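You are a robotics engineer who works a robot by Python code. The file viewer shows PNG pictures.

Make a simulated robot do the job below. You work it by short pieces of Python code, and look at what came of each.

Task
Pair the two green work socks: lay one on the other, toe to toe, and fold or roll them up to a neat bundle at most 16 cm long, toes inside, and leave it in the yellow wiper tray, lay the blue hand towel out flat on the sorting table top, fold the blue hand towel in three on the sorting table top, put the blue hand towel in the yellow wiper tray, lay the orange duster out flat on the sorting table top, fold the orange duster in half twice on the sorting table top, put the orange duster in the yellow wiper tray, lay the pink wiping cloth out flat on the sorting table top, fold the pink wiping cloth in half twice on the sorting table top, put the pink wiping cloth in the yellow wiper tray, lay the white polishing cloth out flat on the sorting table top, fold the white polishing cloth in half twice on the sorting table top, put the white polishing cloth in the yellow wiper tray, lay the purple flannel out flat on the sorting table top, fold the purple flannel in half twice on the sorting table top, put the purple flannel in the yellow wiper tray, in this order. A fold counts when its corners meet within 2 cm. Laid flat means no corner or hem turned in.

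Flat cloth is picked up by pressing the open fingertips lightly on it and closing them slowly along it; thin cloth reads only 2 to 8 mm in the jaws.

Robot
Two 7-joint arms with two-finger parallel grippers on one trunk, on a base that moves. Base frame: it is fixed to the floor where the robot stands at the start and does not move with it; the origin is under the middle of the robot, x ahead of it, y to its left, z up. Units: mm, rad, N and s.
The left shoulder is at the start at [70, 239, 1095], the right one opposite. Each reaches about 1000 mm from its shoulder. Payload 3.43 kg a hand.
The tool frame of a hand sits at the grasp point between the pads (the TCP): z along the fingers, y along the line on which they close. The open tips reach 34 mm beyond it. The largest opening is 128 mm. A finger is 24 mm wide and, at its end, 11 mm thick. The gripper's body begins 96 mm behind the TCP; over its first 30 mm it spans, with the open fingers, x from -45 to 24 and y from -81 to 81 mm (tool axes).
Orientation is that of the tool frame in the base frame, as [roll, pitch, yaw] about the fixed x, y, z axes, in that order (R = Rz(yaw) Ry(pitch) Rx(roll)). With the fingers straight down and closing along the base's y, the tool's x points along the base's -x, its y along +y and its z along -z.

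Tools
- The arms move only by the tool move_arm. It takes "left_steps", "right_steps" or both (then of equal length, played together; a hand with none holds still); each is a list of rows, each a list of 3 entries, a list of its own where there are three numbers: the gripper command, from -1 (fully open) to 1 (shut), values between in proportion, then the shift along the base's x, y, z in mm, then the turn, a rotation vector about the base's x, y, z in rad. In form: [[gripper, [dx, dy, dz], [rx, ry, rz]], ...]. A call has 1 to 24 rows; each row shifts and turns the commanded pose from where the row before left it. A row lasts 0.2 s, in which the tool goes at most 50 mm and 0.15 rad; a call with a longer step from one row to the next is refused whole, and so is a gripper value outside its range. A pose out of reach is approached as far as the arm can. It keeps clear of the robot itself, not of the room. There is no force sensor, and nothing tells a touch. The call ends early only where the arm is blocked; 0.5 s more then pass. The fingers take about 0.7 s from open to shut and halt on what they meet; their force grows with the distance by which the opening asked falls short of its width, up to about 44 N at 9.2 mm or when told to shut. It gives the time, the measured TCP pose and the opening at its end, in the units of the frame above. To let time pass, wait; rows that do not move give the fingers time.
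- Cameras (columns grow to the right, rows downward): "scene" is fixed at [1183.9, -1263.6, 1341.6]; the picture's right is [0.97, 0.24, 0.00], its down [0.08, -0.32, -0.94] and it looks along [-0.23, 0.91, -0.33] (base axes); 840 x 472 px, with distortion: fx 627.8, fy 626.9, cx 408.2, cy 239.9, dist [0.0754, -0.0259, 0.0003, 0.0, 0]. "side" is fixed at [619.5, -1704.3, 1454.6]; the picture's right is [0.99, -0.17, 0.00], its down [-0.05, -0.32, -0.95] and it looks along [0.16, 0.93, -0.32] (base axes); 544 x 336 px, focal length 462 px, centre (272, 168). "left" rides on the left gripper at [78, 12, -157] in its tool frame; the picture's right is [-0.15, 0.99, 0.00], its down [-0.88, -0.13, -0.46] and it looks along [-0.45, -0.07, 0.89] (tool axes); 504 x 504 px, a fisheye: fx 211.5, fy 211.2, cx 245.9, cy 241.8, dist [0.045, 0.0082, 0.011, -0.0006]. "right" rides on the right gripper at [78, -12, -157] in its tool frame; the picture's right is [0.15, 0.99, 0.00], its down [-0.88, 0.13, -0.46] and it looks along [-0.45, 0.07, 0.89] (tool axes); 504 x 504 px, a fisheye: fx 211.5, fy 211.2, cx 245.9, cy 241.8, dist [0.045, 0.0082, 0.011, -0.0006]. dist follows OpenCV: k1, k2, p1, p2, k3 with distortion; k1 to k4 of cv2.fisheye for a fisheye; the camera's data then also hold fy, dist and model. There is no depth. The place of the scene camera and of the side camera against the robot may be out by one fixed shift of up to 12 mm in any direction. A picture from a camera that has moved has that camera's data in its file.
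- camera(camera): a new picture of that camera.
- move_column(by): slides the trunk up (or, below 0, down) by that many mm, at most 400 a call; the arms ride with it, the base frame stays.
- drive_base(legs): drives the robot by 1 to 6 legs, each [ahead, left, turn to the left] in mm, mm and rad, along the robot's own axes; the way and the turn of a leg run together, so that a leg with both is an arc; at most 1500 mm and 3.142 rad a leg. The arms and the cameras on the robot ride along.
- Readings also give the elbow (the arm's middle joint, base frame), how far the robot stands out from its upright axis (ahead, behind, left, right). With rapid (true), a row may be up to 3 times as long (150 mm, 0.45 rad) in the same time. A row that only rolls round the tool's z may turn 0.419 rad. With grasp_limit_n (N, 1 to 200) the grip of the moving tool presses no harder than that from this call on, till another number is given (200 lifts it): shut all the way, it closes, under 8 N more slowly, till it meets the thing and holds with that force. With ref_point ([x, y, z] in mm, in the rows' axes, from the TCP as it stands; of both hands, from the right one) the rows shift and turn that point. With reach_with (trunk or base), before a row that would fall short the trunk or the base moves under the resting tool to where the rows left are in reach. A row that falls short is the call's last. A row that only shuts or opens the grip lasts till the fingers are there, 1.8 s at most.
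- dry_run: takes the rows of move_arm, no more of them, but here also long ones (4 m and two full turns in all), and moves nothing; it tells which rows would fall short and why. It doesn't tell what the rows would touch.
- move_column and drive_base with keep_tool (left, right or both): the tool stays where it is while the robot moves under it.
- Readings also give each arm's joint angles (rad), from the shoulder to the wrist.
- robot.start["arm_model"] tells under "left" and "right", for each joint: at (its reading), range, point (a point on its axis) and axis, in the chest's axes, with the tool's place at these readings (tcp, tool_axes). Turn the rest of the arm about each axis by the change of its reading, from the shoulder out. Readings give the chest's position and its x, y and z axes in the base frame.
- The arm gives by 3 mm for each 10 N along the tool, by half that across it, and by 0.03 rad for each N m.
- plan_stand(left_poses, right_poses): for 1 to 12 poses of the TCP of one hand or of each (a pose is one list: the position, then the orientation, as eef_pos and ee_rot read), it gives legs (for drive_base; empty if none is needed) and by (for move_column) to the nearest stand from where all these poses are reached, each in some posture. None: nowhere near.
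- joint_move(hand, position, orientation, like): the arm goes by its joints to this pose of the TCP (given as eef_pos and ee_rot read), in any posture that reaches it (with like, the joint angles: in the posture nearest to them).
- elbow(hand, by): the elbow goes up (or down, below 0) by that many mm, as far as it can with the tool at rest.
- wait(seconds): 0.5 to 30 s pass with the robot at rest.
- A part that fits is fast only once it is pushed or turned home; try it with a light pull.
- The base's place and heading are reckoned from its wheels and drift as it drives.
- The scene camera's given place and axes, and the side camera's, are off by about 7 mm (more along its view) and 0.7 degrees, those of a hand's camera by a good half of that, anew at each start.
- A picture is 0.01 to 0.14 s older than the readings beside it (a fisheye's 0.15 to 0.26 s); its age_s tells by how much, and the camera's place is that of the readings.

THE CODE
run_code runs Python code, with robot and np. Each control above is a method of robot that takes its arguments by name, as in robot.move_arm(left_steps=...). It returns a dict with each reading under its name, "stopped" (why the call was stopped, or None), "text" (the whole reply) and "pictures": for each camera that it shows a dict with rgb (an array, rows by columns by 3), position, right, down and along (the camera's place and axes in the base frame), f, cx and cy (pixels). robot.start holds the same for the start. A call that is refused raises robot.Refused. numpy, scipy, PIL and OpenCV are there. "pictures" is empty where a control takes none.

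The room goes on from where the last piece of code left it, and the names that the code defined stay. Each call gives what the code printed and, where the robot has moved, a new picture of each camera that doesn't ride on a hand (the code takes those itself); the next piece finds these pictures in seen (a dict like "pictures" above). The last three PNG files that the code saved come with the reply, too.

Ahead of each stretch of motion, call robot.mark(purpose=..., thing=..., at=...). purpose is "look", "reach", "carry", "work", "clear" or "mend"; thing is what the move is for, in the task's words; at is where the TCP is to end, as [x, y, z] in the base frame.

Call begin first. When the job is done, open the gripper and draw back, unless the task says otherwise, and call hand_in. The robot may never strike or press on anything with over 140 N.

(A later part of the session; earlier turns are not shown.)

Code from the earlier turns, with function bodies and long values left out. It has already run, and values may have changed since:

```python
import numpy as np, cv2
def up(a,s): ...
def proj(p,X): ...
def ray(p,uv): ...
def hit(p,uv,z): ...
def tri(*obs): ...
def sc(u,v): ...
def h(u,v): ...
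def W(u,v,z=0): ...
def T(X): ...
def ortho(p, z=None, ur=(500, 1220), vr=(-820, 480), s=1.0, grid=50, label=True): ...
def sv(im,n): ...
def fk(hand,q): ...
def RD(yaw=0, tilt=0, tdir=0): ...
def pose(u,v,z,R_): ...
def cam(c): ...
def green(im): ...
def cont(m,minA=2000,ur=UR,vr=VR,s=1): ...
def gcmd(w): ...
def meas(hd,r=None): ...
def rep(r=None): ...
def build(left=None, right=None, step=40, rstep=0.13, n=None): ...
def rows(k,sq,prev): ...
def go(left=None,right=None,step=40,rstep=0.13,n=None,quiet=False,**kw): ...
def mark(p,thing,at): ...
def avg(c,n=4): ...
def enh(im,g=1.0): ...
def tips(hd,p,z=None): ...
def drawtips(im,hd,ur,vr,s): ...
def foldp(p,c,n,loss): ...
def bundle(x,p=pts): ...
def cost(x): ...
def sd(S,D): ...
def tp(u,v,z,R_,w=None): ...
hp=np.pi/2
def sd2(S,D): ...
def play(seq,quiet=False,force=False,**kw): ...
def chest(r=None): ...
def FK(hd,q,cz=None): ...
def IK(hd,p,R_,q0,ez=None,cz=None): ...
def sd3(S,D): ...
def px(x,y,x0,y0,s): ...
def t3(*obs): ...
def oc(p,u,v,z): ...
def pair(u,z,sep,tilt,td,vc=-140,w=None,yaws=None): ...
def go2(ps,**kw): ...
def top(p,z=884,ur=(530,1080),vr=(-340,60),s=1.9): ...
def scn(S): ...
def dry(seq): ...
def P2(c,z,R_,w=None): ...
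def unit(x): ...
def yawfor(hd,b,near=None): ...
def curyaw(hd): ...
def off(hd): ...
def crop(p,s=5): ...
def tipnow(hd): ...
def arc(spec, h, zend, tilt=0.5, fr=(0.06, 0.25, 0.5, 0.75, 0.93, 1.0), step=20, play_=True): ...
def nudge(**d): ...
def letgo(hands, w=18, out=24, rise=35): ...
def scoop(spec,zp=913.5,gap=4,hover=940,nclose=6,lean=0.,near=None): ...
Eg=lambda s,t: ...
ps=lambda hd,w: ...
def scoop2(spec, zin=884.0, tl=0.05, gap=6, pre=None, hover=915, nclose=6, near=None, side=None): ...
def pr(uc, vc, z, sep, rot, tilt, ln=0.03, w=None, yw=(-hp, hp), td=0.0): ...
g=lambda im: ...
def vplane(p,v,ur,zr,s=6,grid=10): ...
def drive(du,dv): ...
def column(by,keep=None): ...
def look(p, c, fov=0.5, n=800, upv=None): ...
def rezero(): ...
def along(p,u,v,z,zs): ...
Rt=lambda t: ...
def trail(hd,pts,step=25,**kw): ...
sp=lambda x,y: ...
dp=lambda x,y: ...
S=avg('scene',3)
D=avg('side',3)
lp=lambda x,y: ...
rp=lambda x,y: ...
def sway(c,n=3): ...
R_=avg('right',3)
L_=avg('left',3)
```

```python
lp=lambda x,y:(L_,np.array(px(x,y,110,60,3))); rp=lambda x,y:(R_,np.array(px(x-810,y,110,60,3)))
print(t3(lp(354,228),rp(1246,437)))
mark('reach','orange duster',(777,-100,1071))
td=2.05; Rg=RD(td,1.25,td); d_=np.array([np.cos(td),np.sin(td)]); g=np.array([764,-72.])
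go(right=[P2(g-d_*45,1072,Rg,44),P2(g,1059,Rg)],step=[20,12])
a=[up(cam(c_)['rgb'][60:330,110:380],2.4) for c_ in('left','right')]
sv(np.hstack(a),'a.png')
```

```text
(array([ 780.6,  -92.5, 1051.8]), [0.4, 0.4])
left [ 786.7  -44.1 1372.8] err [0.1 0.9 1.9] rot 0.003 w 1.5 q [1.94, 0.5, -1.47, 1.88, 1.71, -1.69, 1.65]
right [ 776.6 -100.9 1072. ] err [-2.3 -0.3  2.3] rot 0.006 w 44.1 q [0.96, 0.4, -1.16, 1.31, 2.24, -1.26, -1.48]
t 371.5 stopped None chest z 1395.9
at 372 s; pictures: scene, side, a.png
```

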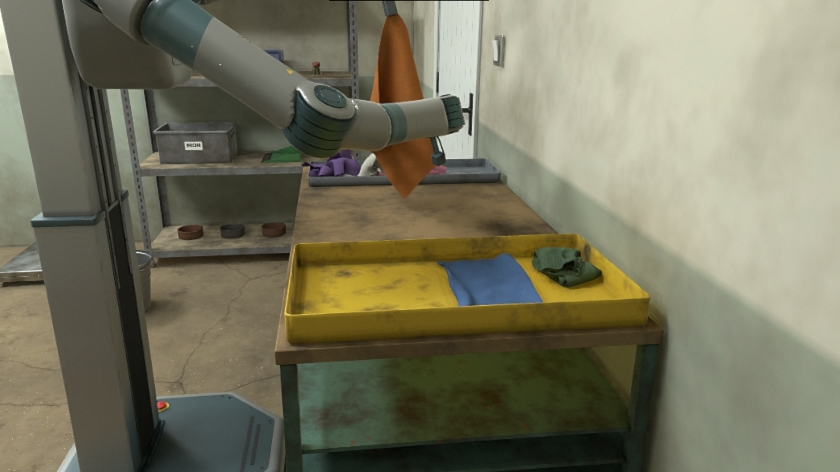

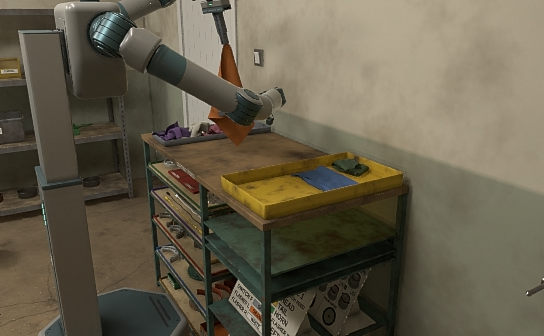

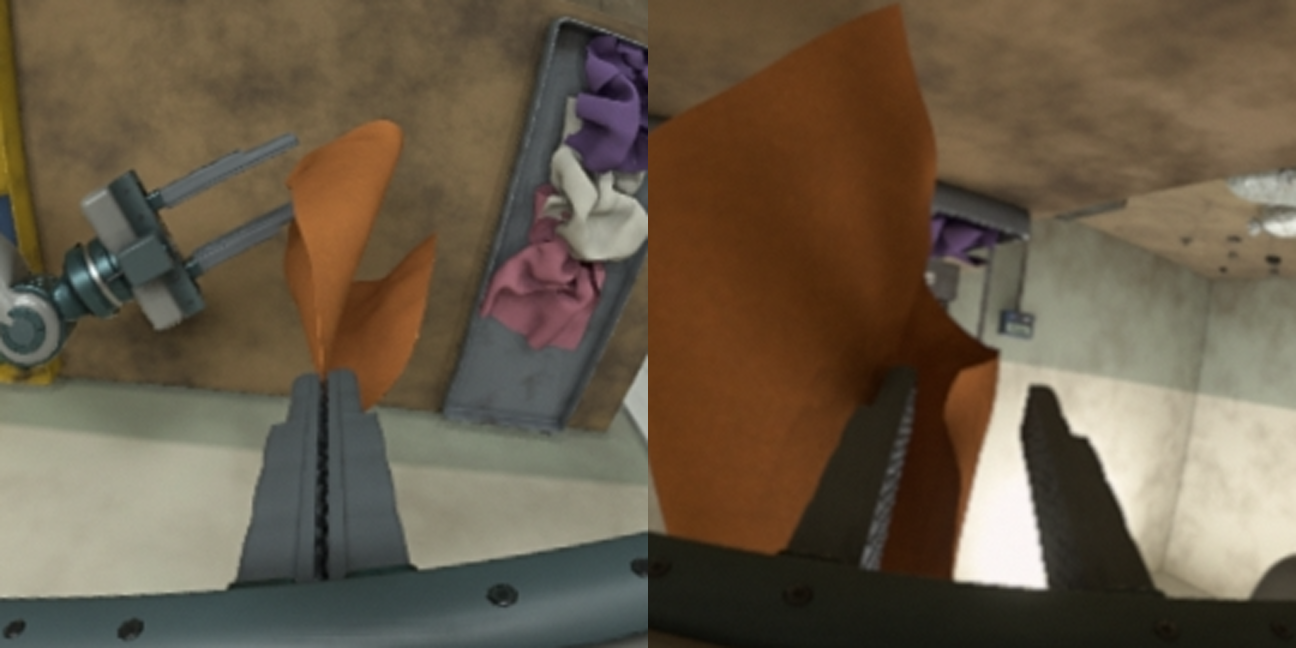

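```python
go(right=[P2(g+d_*2,1059,Rg,0)],n=[4]); a=crop(cam('right'))
mark('work','orange duster',(880,-280,1260))
go([tp(815,-20,1320,RD(.3,.15,0)),tp(860,5,1275,RD(.45,.15,-.3))],[tp(800,-150,1085,RD(1.85,.95,1.8)),tp(860,-245,1190,RD(1.7,.35,1.2))],step=28,rstep=.14)
S=avg('scene',3);D=avg('side',3)
sv(np.hstack([a,cv2.resize(cam('right')['rgb'],(600,600)),cv2.resize(cam('left')['rgb'],(600,600))]),'a.png')
sv(np.hstack([enh(up(S['rgb'][20:235,360:510],4)),cv2.resize(enh(D['rgb'][45:175,210:310]),(662,860),interpolation=cv2.INTER_CUBIC)]),'b.png')
```

```text
left [ 788.   -44.7 1372.4] err [1.4 0.3 1.5] rot 0.003 w 1.5 q [1.94, 0.5, -1.47, 1.88, 1.71, -1.69, 1.65]
right [ 777.3  -99.  1072.3] err [-0.7 -0.2  2.6] rot 0.010 w 1.8 q [0.96, 0.4, -1.16, 1.31, 2.24, -1.26, -1.48]
t 384.0 stopped None chest z 1395.9
left [ 854.8    6.1 1311.5] err [-0.4 -0.4  2.9] rot 0.007 w 1.5 q [1.8, 0.58, -1.51, 1.7, 1.67, -1.63, 1.58]
right [ 854.5 -256.2 1223.6] err [-1.2 -0.4  1.7] rot 0.001 w 1.8 q [1.57, 0.65, -1.43, 1.75, 1.63, -1.36, -0.6]
t 387.1 stopped None chest z 1395.5
at 388 s; pictures: scene, side, a.png, b.png
```

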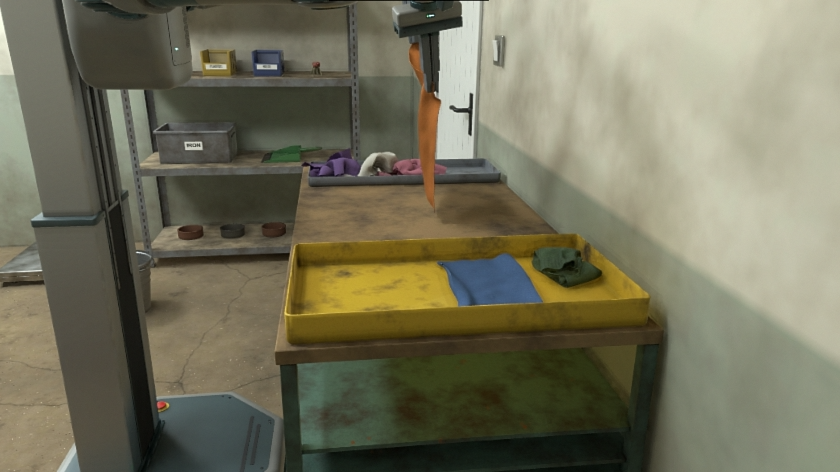

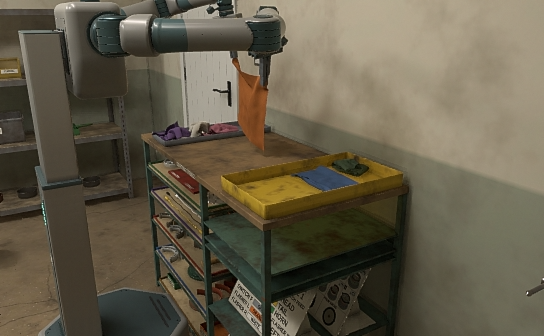

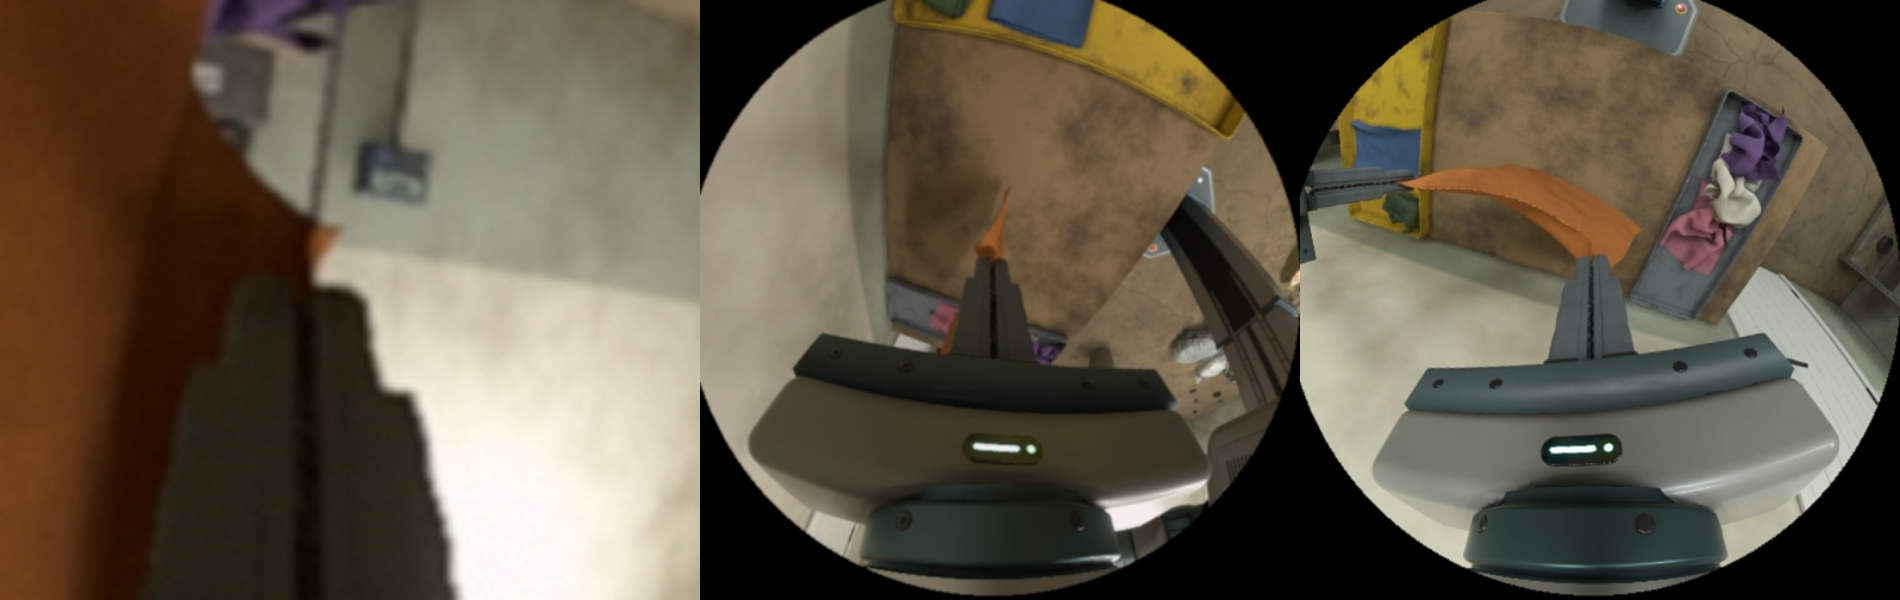

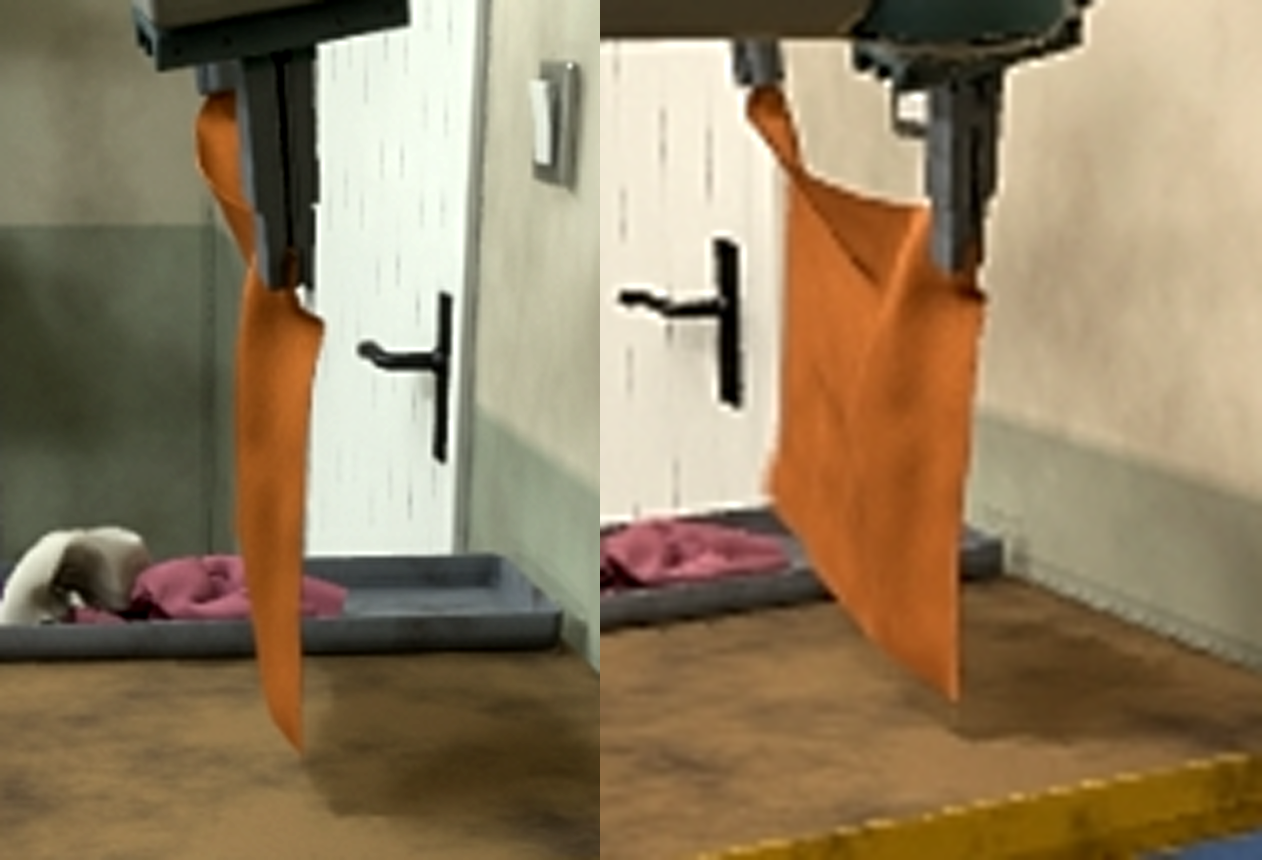

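```python
def LR(u,z,t,sep=286,vc=-140,yl_=1.05,yr_=hp+.1):
    return tp(u,vc+sep/2,z,RD(yl_,t,yl_-hp)),tp(u,vc-sep/2,z,RD(yr_,t,yr_-hp))
go2([LR(930,1235,.15,280),LR(985,1205,.25)],step=25,quiet=True)
D=avg('side',2);S=avg('scene',2); b0=np.hstack([enh(up(S['rgb'][20:235,400:550],4)),cv2.resize(enh(D['rgb'][45:175,230:330]),(662,860),interpolation=cv2.INTER_CUBIC)])
sv(b0,'b.png'); sv(np.hstack([cam('left')['rgb'],cam('right')['rgb']]),'a.png'); rep()
```

```text
left [ 978.1    7.8 1238.9] err [0.4 0.6 1. ] rot 0.009 w 1.6 q [1.67, 0.48, -1.54, 1.33, 1.55, -1.42, 1.9]
right [ 976.1 -284.6 1240.1] err [-0.5 -0.7  2.2] rot 0.007 w 1.8 q [1.67, 0.44, -1.54, 1.35, 1.47, -1.48, -0.76]
t 391.0 stopped None chest z 1397.2
at 392 s; pictures: scene, side, b.png, a.png
```

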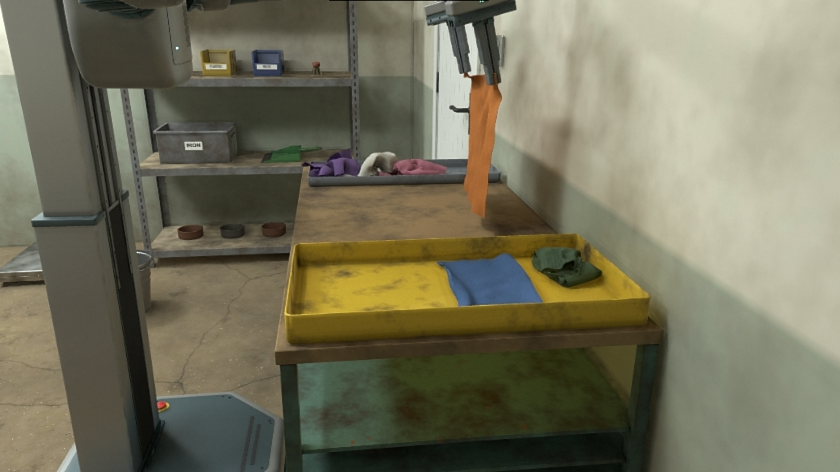

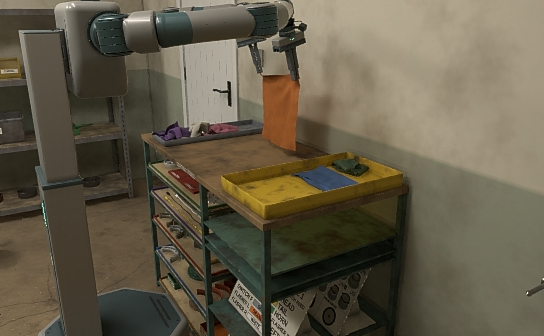

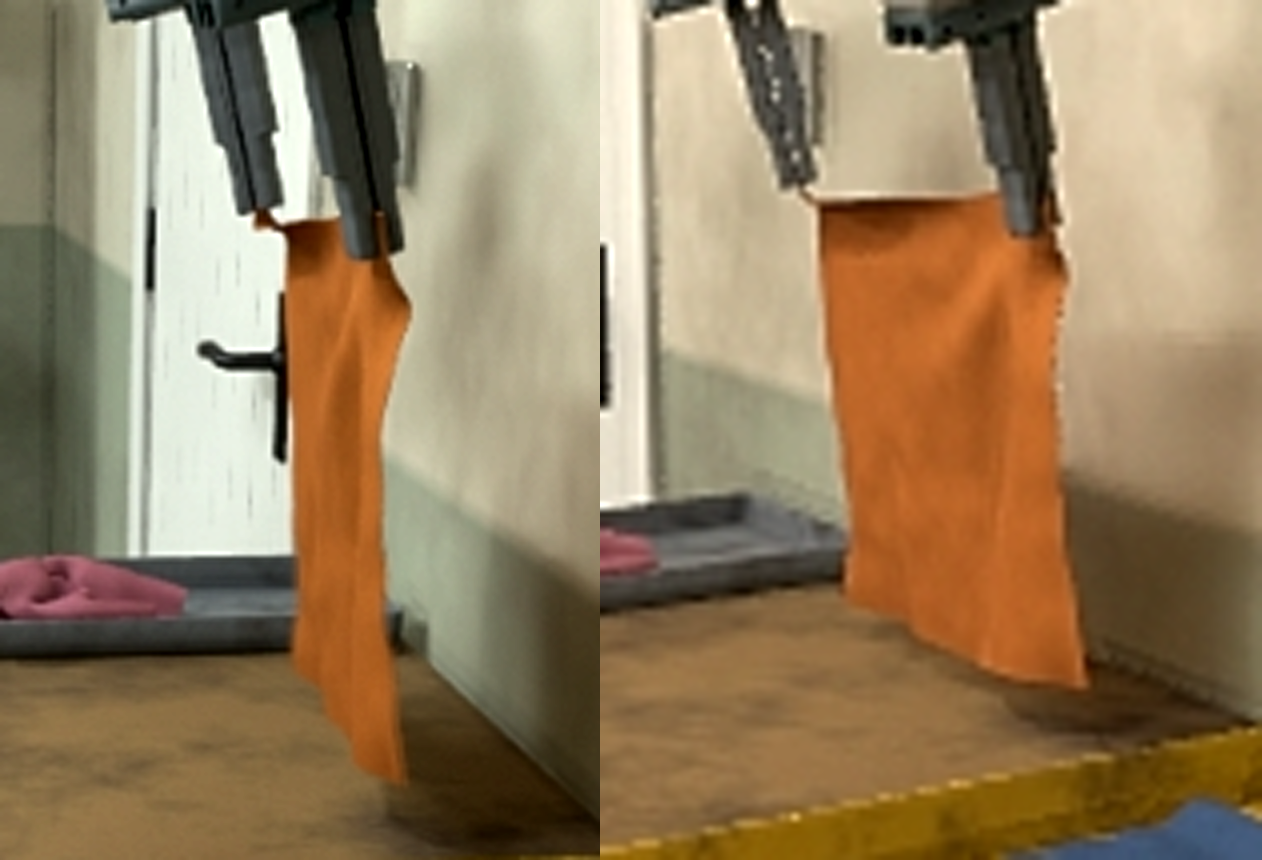

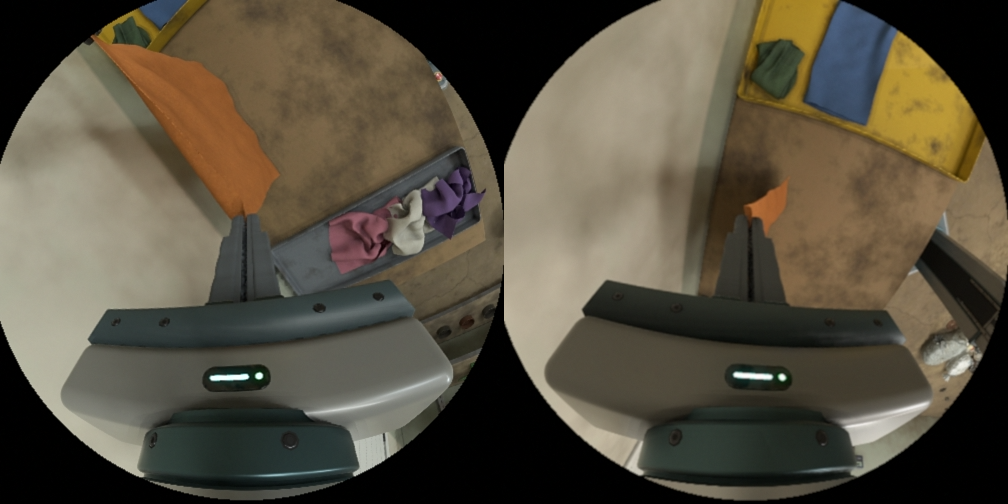

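```python
mark('work','orange duster',(622,-140,920))
go2([LR(955,1190,.25,284),LR(910,1158,.25,284),LR(845,1090,.25,284),LR(770,1010,.28,283,yl_=.95),LR(705,945,.36,282,yl_=.9),LR(662,908,.47,282,yl_=.85),LR(638,891,.55,282,yl_=.85)],step=[30,28,28,28,25,20,12])
S=avg('scene',3);D=avg('side',3);R_=avg('right',3);L_=avg('left',3)
sv(np.hstack([top(L_,884,(580,1000),(-340,60),2),top(R_,884,(580,1000),(-340,60),2)]),'a.png'); sv(scn(S),'b.png')
```

```text
left [624.1  13.7 922.2] err [-0.5  0.9  2.2] rot 0.003 w 1.5 q [0.94, 0.91, -1.82, 2.34, 0.26, -1.03, 2.62]
right [ 617.8 -284.2  922.4] err [-2.5 -1.4  2.4] rot 0.008 w 1.8 q [0.99, 0.66, -1.96, 2.38, 0.17, -1.57, 0.23]
t 397.4 stopped None chest z 1396.0
at 397 s; pictures: scene, side, a.png, b.png
```

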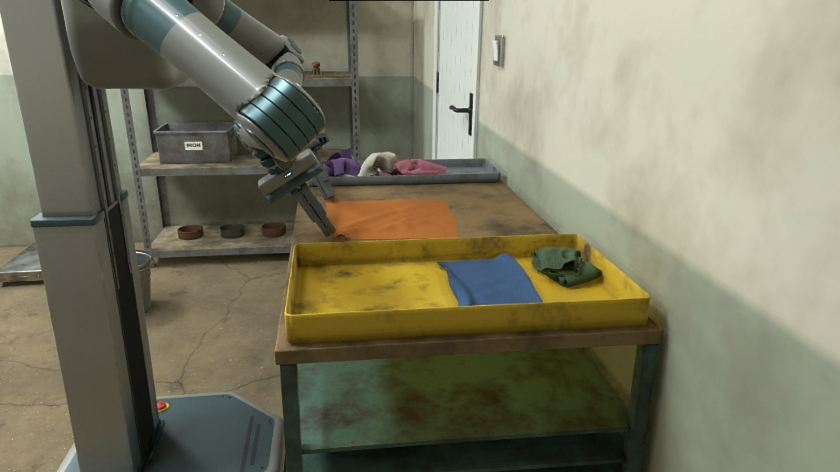

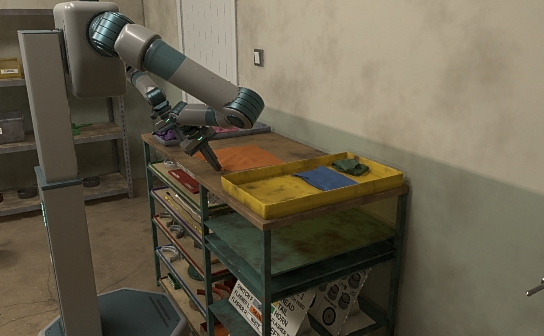

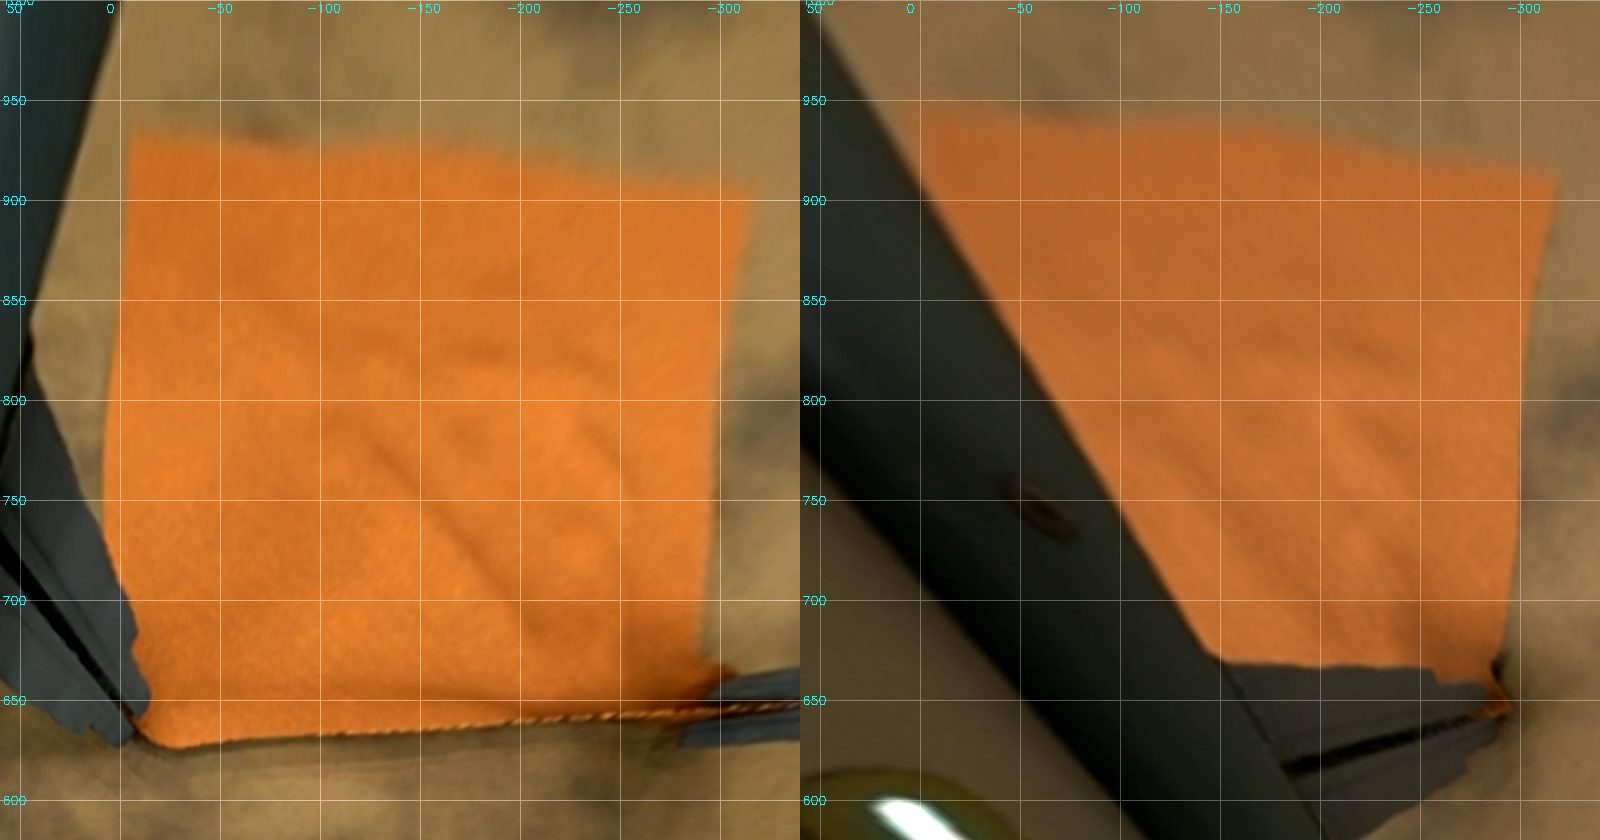

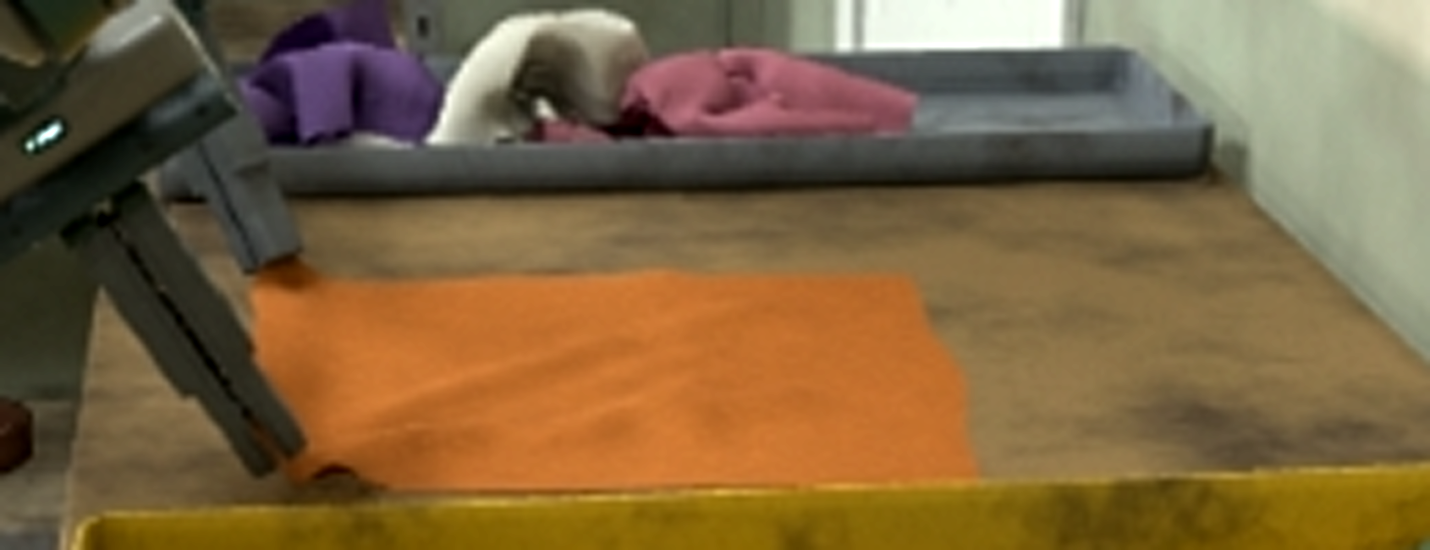

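```python
mark('clear','orange duster',(600,-140,960))
letgo(['left','right'],w=18,out=26,rise=30)
rezero()
go([tp(700,30,975,RD(.2,.1,0),31)],[tp(690,-300,975,RD(1.1,.1,0),31)],step=35,rstep=.145)
S=avg('scene',3);D=avg('side',3);R_=avg('right',4);L_=avg('left',4)
sv(np.hstack([top(L_,883,(570,990),(-350,60),2),top(R_,883,(570,990),(-350,60),2)]),'a.png'); sv(scn(S),'b.png')
```

```text
left [ 697.4   29.8 1008.4] err [ 0.8 -0.2 -0.4] rot 0.001 w 30.9 q [1.51, 0.68, -1.96, 2.18, 1.16, -1.25, 1.8]
right [ 688.4 -300.  1008.4] err [ 1.8  0.  -0.4] rot 0.002 w 30.9 q [1.18, 0.71, -1.56, 2.19, 1.09, -1.54, 0.39]
t 401.6 stopped None chest z 1396.6
at 402 s; pictures: scene, side, a.png, b.png
```

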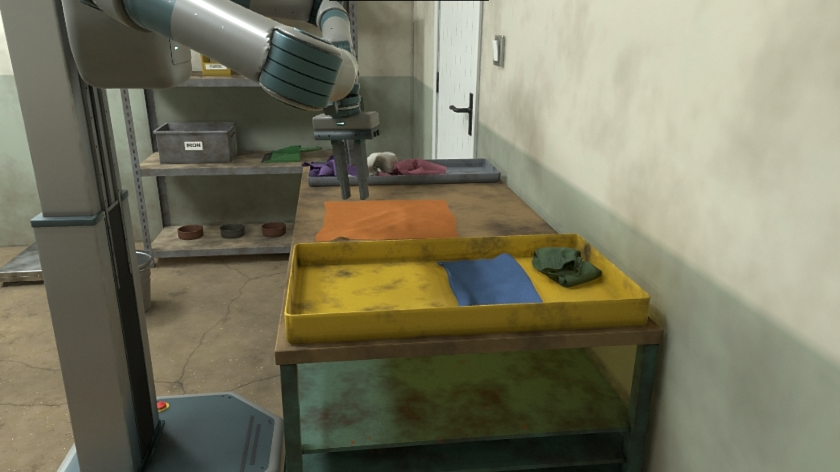

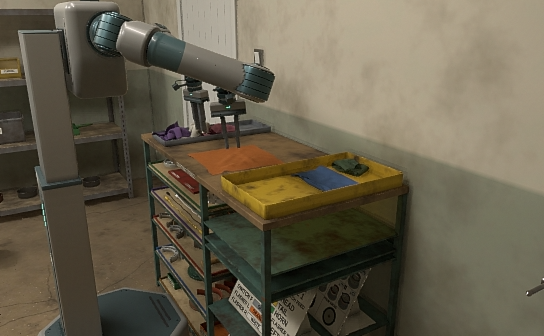

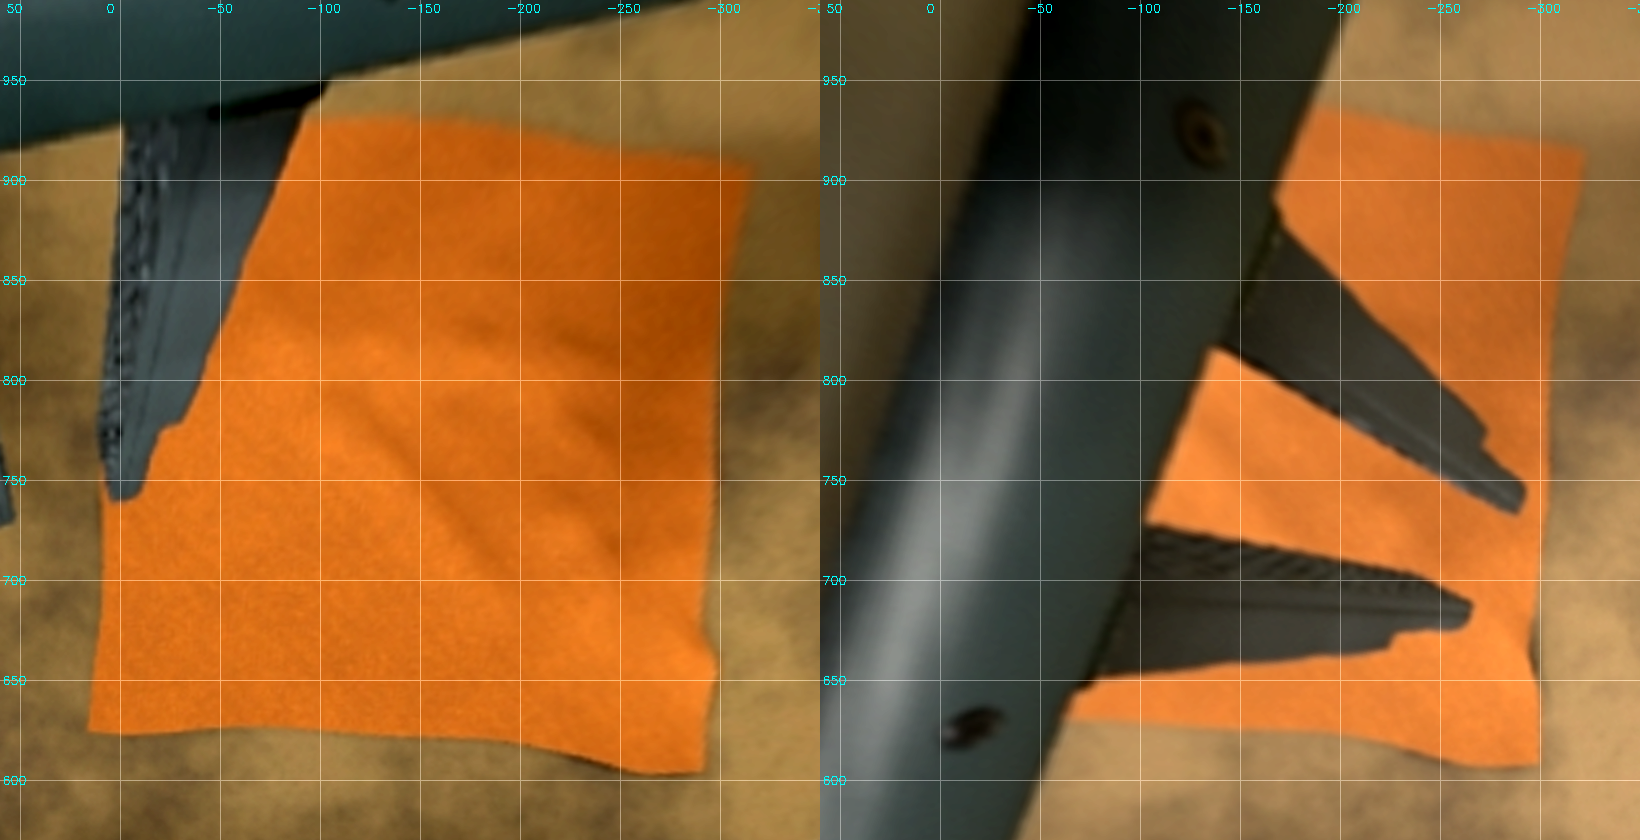

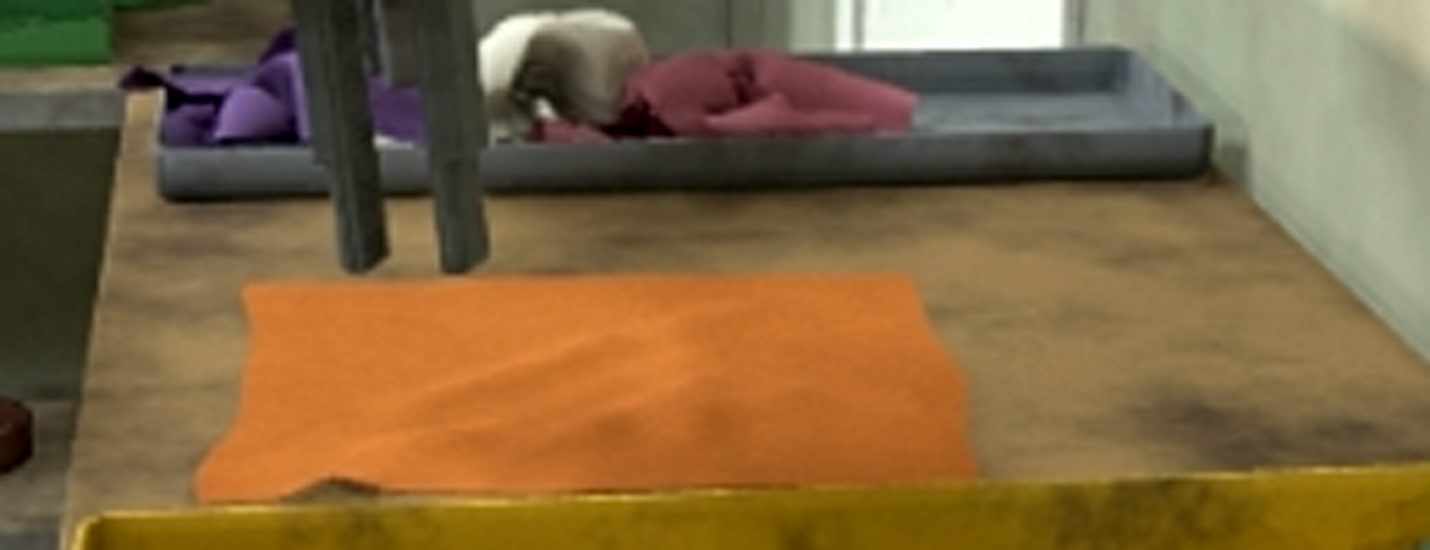

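```python
def hc(hd,n=4):
    p=avg(hd,n); p['position']=p['position']+meas(hd)[1].apply([{'left':1.,'right':3.5}[hd],0,0]); return p
def patch(p,c,z=883,r=45,s=6): return enh(ortho(p,z,(c[0]-r,c[0]+r),(c[1]-r,c[1]+r),s,grid=10))
NL0,NR0=hc('left'),hc('right')
mark('reach','orange duster',(915,-160,916))
go([tp(928,-10,935,RD(-.855),31)],[tp(905,-312,935,RD(.715),31)],step=40,rstep=.145,quiet=True)
L_,R_=hc('left'),hc('right')
sv(np.vstack([np.hstack([patch(L_,(935,-5)),patch(R_,(910,-320))]),np.hstack([patch(NL0,(625,15)),patch(NR0,(605,-300))])]),'a.png'); rep()
```

```text
left [928.5 -10.2 968.4] err [ 0.5 -0.2 -0.6] rot 0.006 w 30.9 q [1.45, 0.32, -1.91, 1.16, 1.61, -1.17, 0.0]
right [ 907.4 -312.1  967.8] err [ 2.4 -0.1 -1.2] rot 0.008 w 30.9 q [1.22, 0.45, -1.46, 1.29, 1.28, -1.44, 0.13]
t 404.7 stopped None chest z 1394.2
at 405 s; pictures: scene, side, a.png
```

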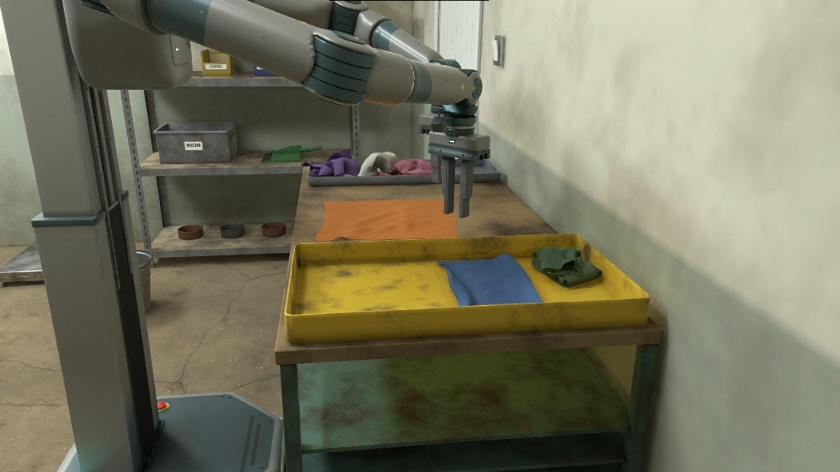

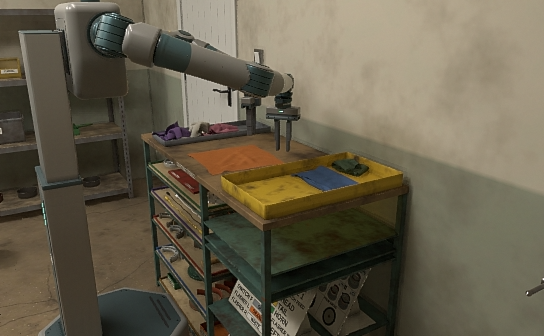

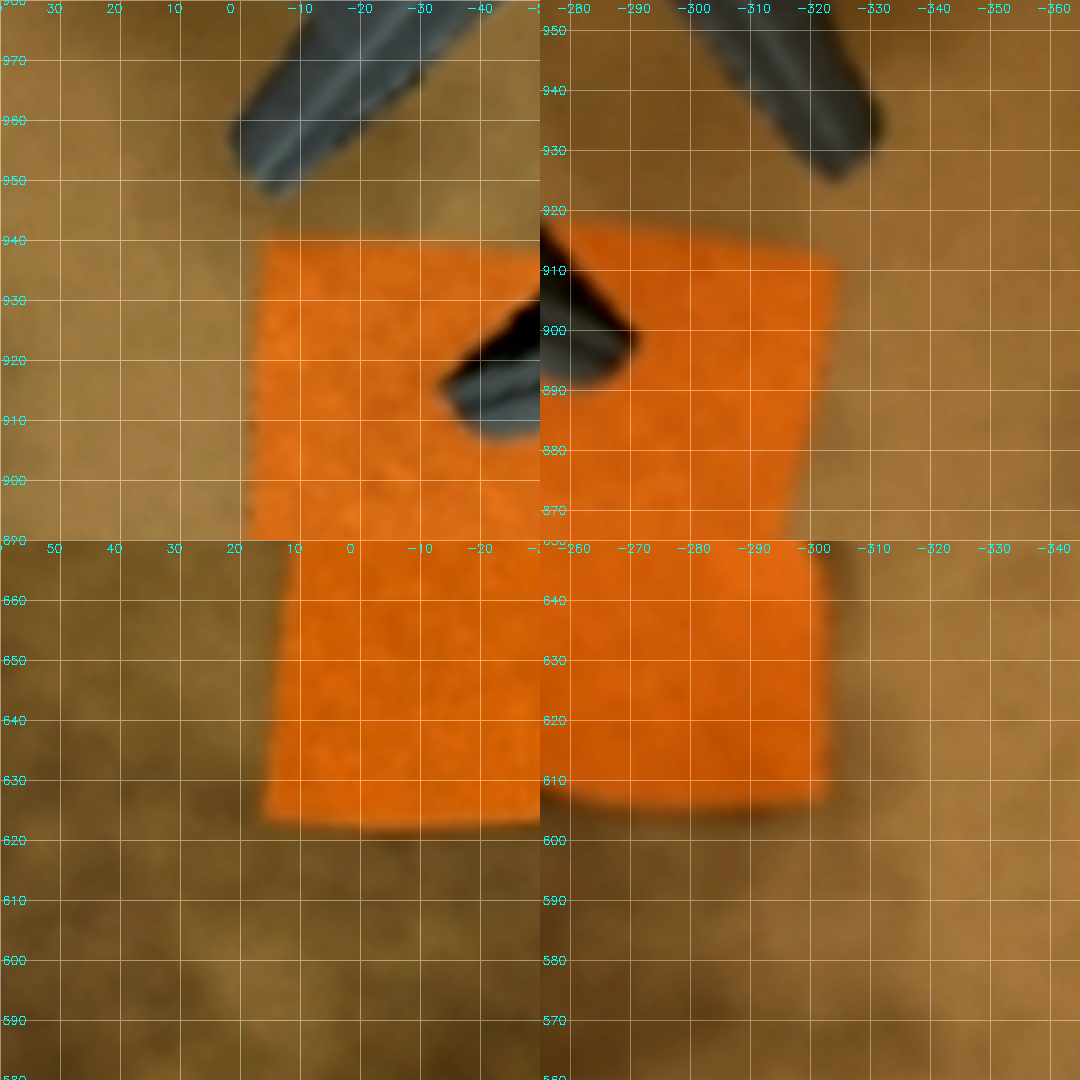

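```python
def r2(x,a): return np.array([x[0]*np.cos(a)-x[1]*np.sin(a),x[0]*np.sin(a)+x[1]*np.cos(a)])
scoop({'left':((941,-4),r2((-1,-1),-.06),27),'right':((912,-325),r2((-1,1),-.14),27)},hover=935)
```

```text
left [923.7 -20.9 915.8] err [2.6 0.1 2. ] rot 0.010 w 0.0 q [1.37, 0.27, -1.92, 1.08, 1.58, -1.11, 0.0]
right [ 897.1 -302.   915.1] err [3.2 2.1 1. ] rot 0.003 w 0.0 q [1.14, 0.42, -1.47, 1.25, 1.21, -1.37, 0.2]
t 407.9 stopped None chest z 1395.9
at 408 s; pictures: scene, side, a.png
```

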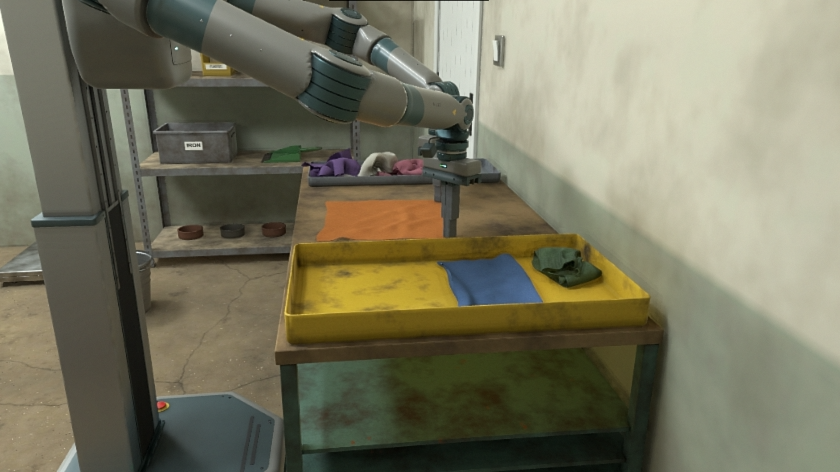

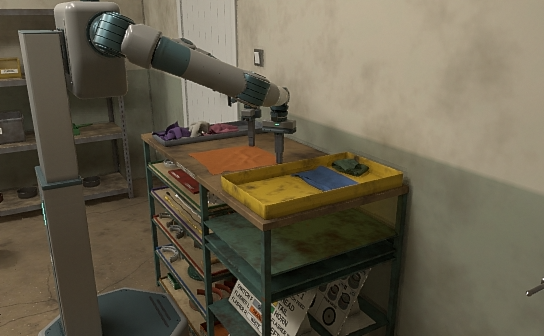

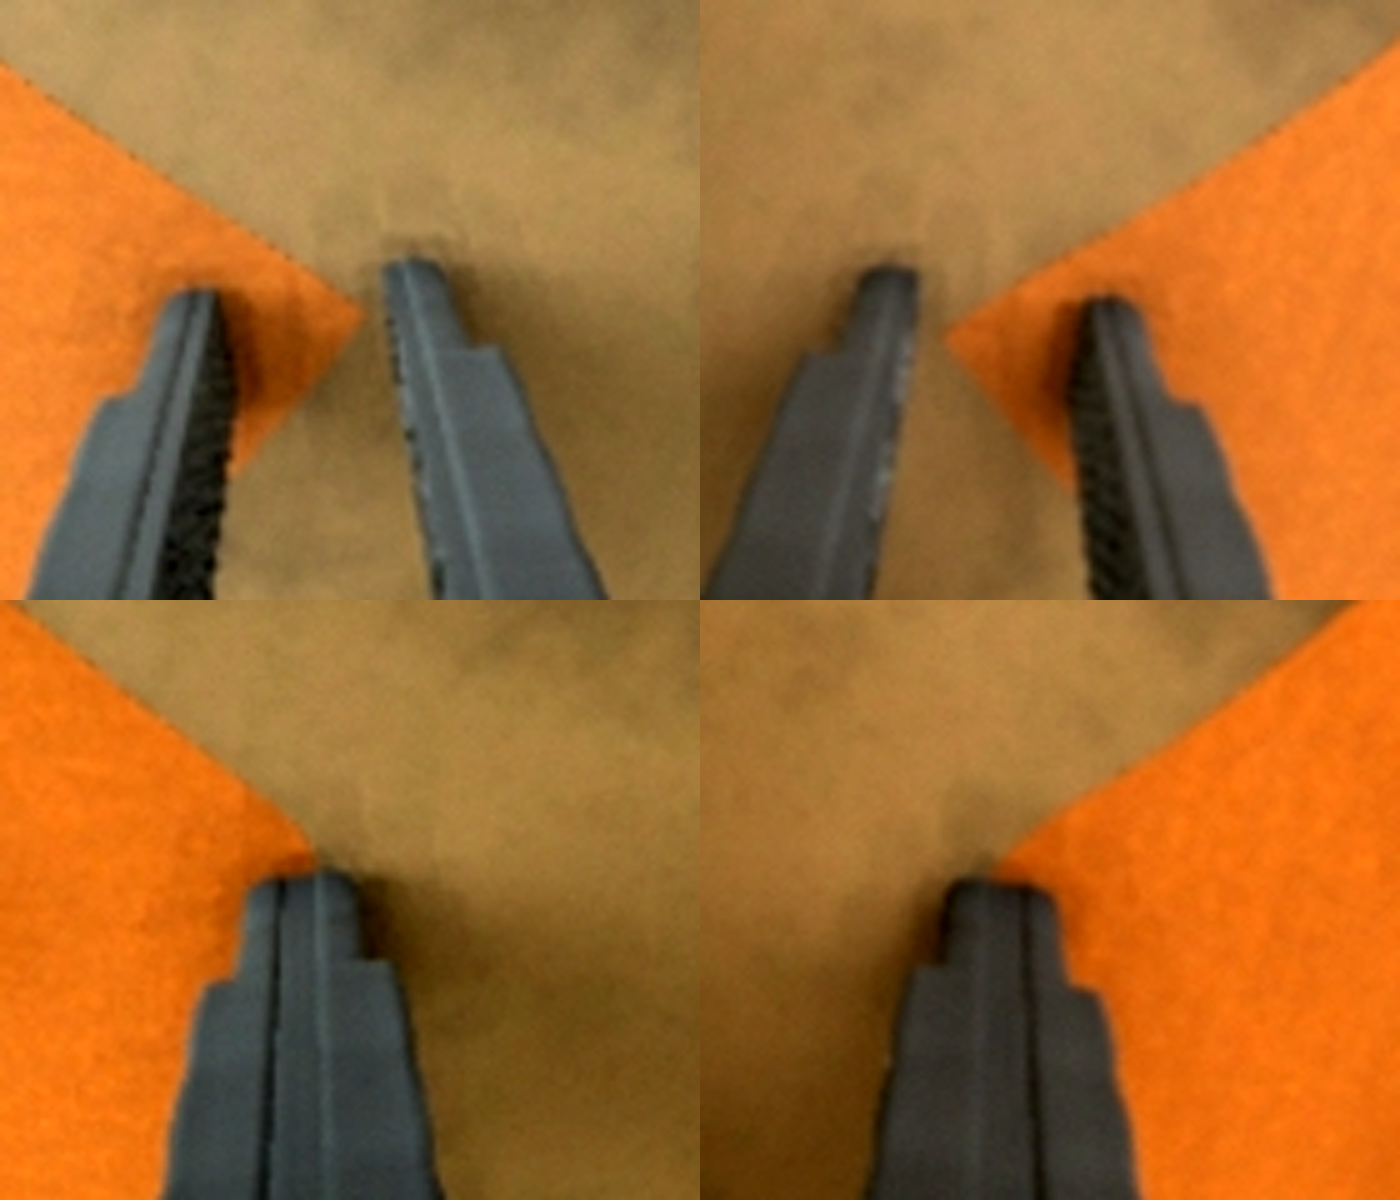

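```python
L_,R_=hc('left',6),hc('right',6);S=avg('scene',5);D=avg('side',5)
sv(np.hstack([patch(L_,(925,-20),s=8),patch(R_,(900,-305),s=8)]),'a.png')
sv(np.hstack([enh(up(S['rgb'][185:245,410:475],12)),cv2.resize(enh(D['rgb'][135:175,245:295]),(900,720),interpolation=cv2.INTER_CUBIC)]),'b.png')
print(tipnow('left'),tipnow('right'))
```

```text
[921.07875416 -21.04126109 879.8       ] [ 893.97921143 -304.1268899   880.1       ]
at 408 s; pictures: a.png, b.png
```

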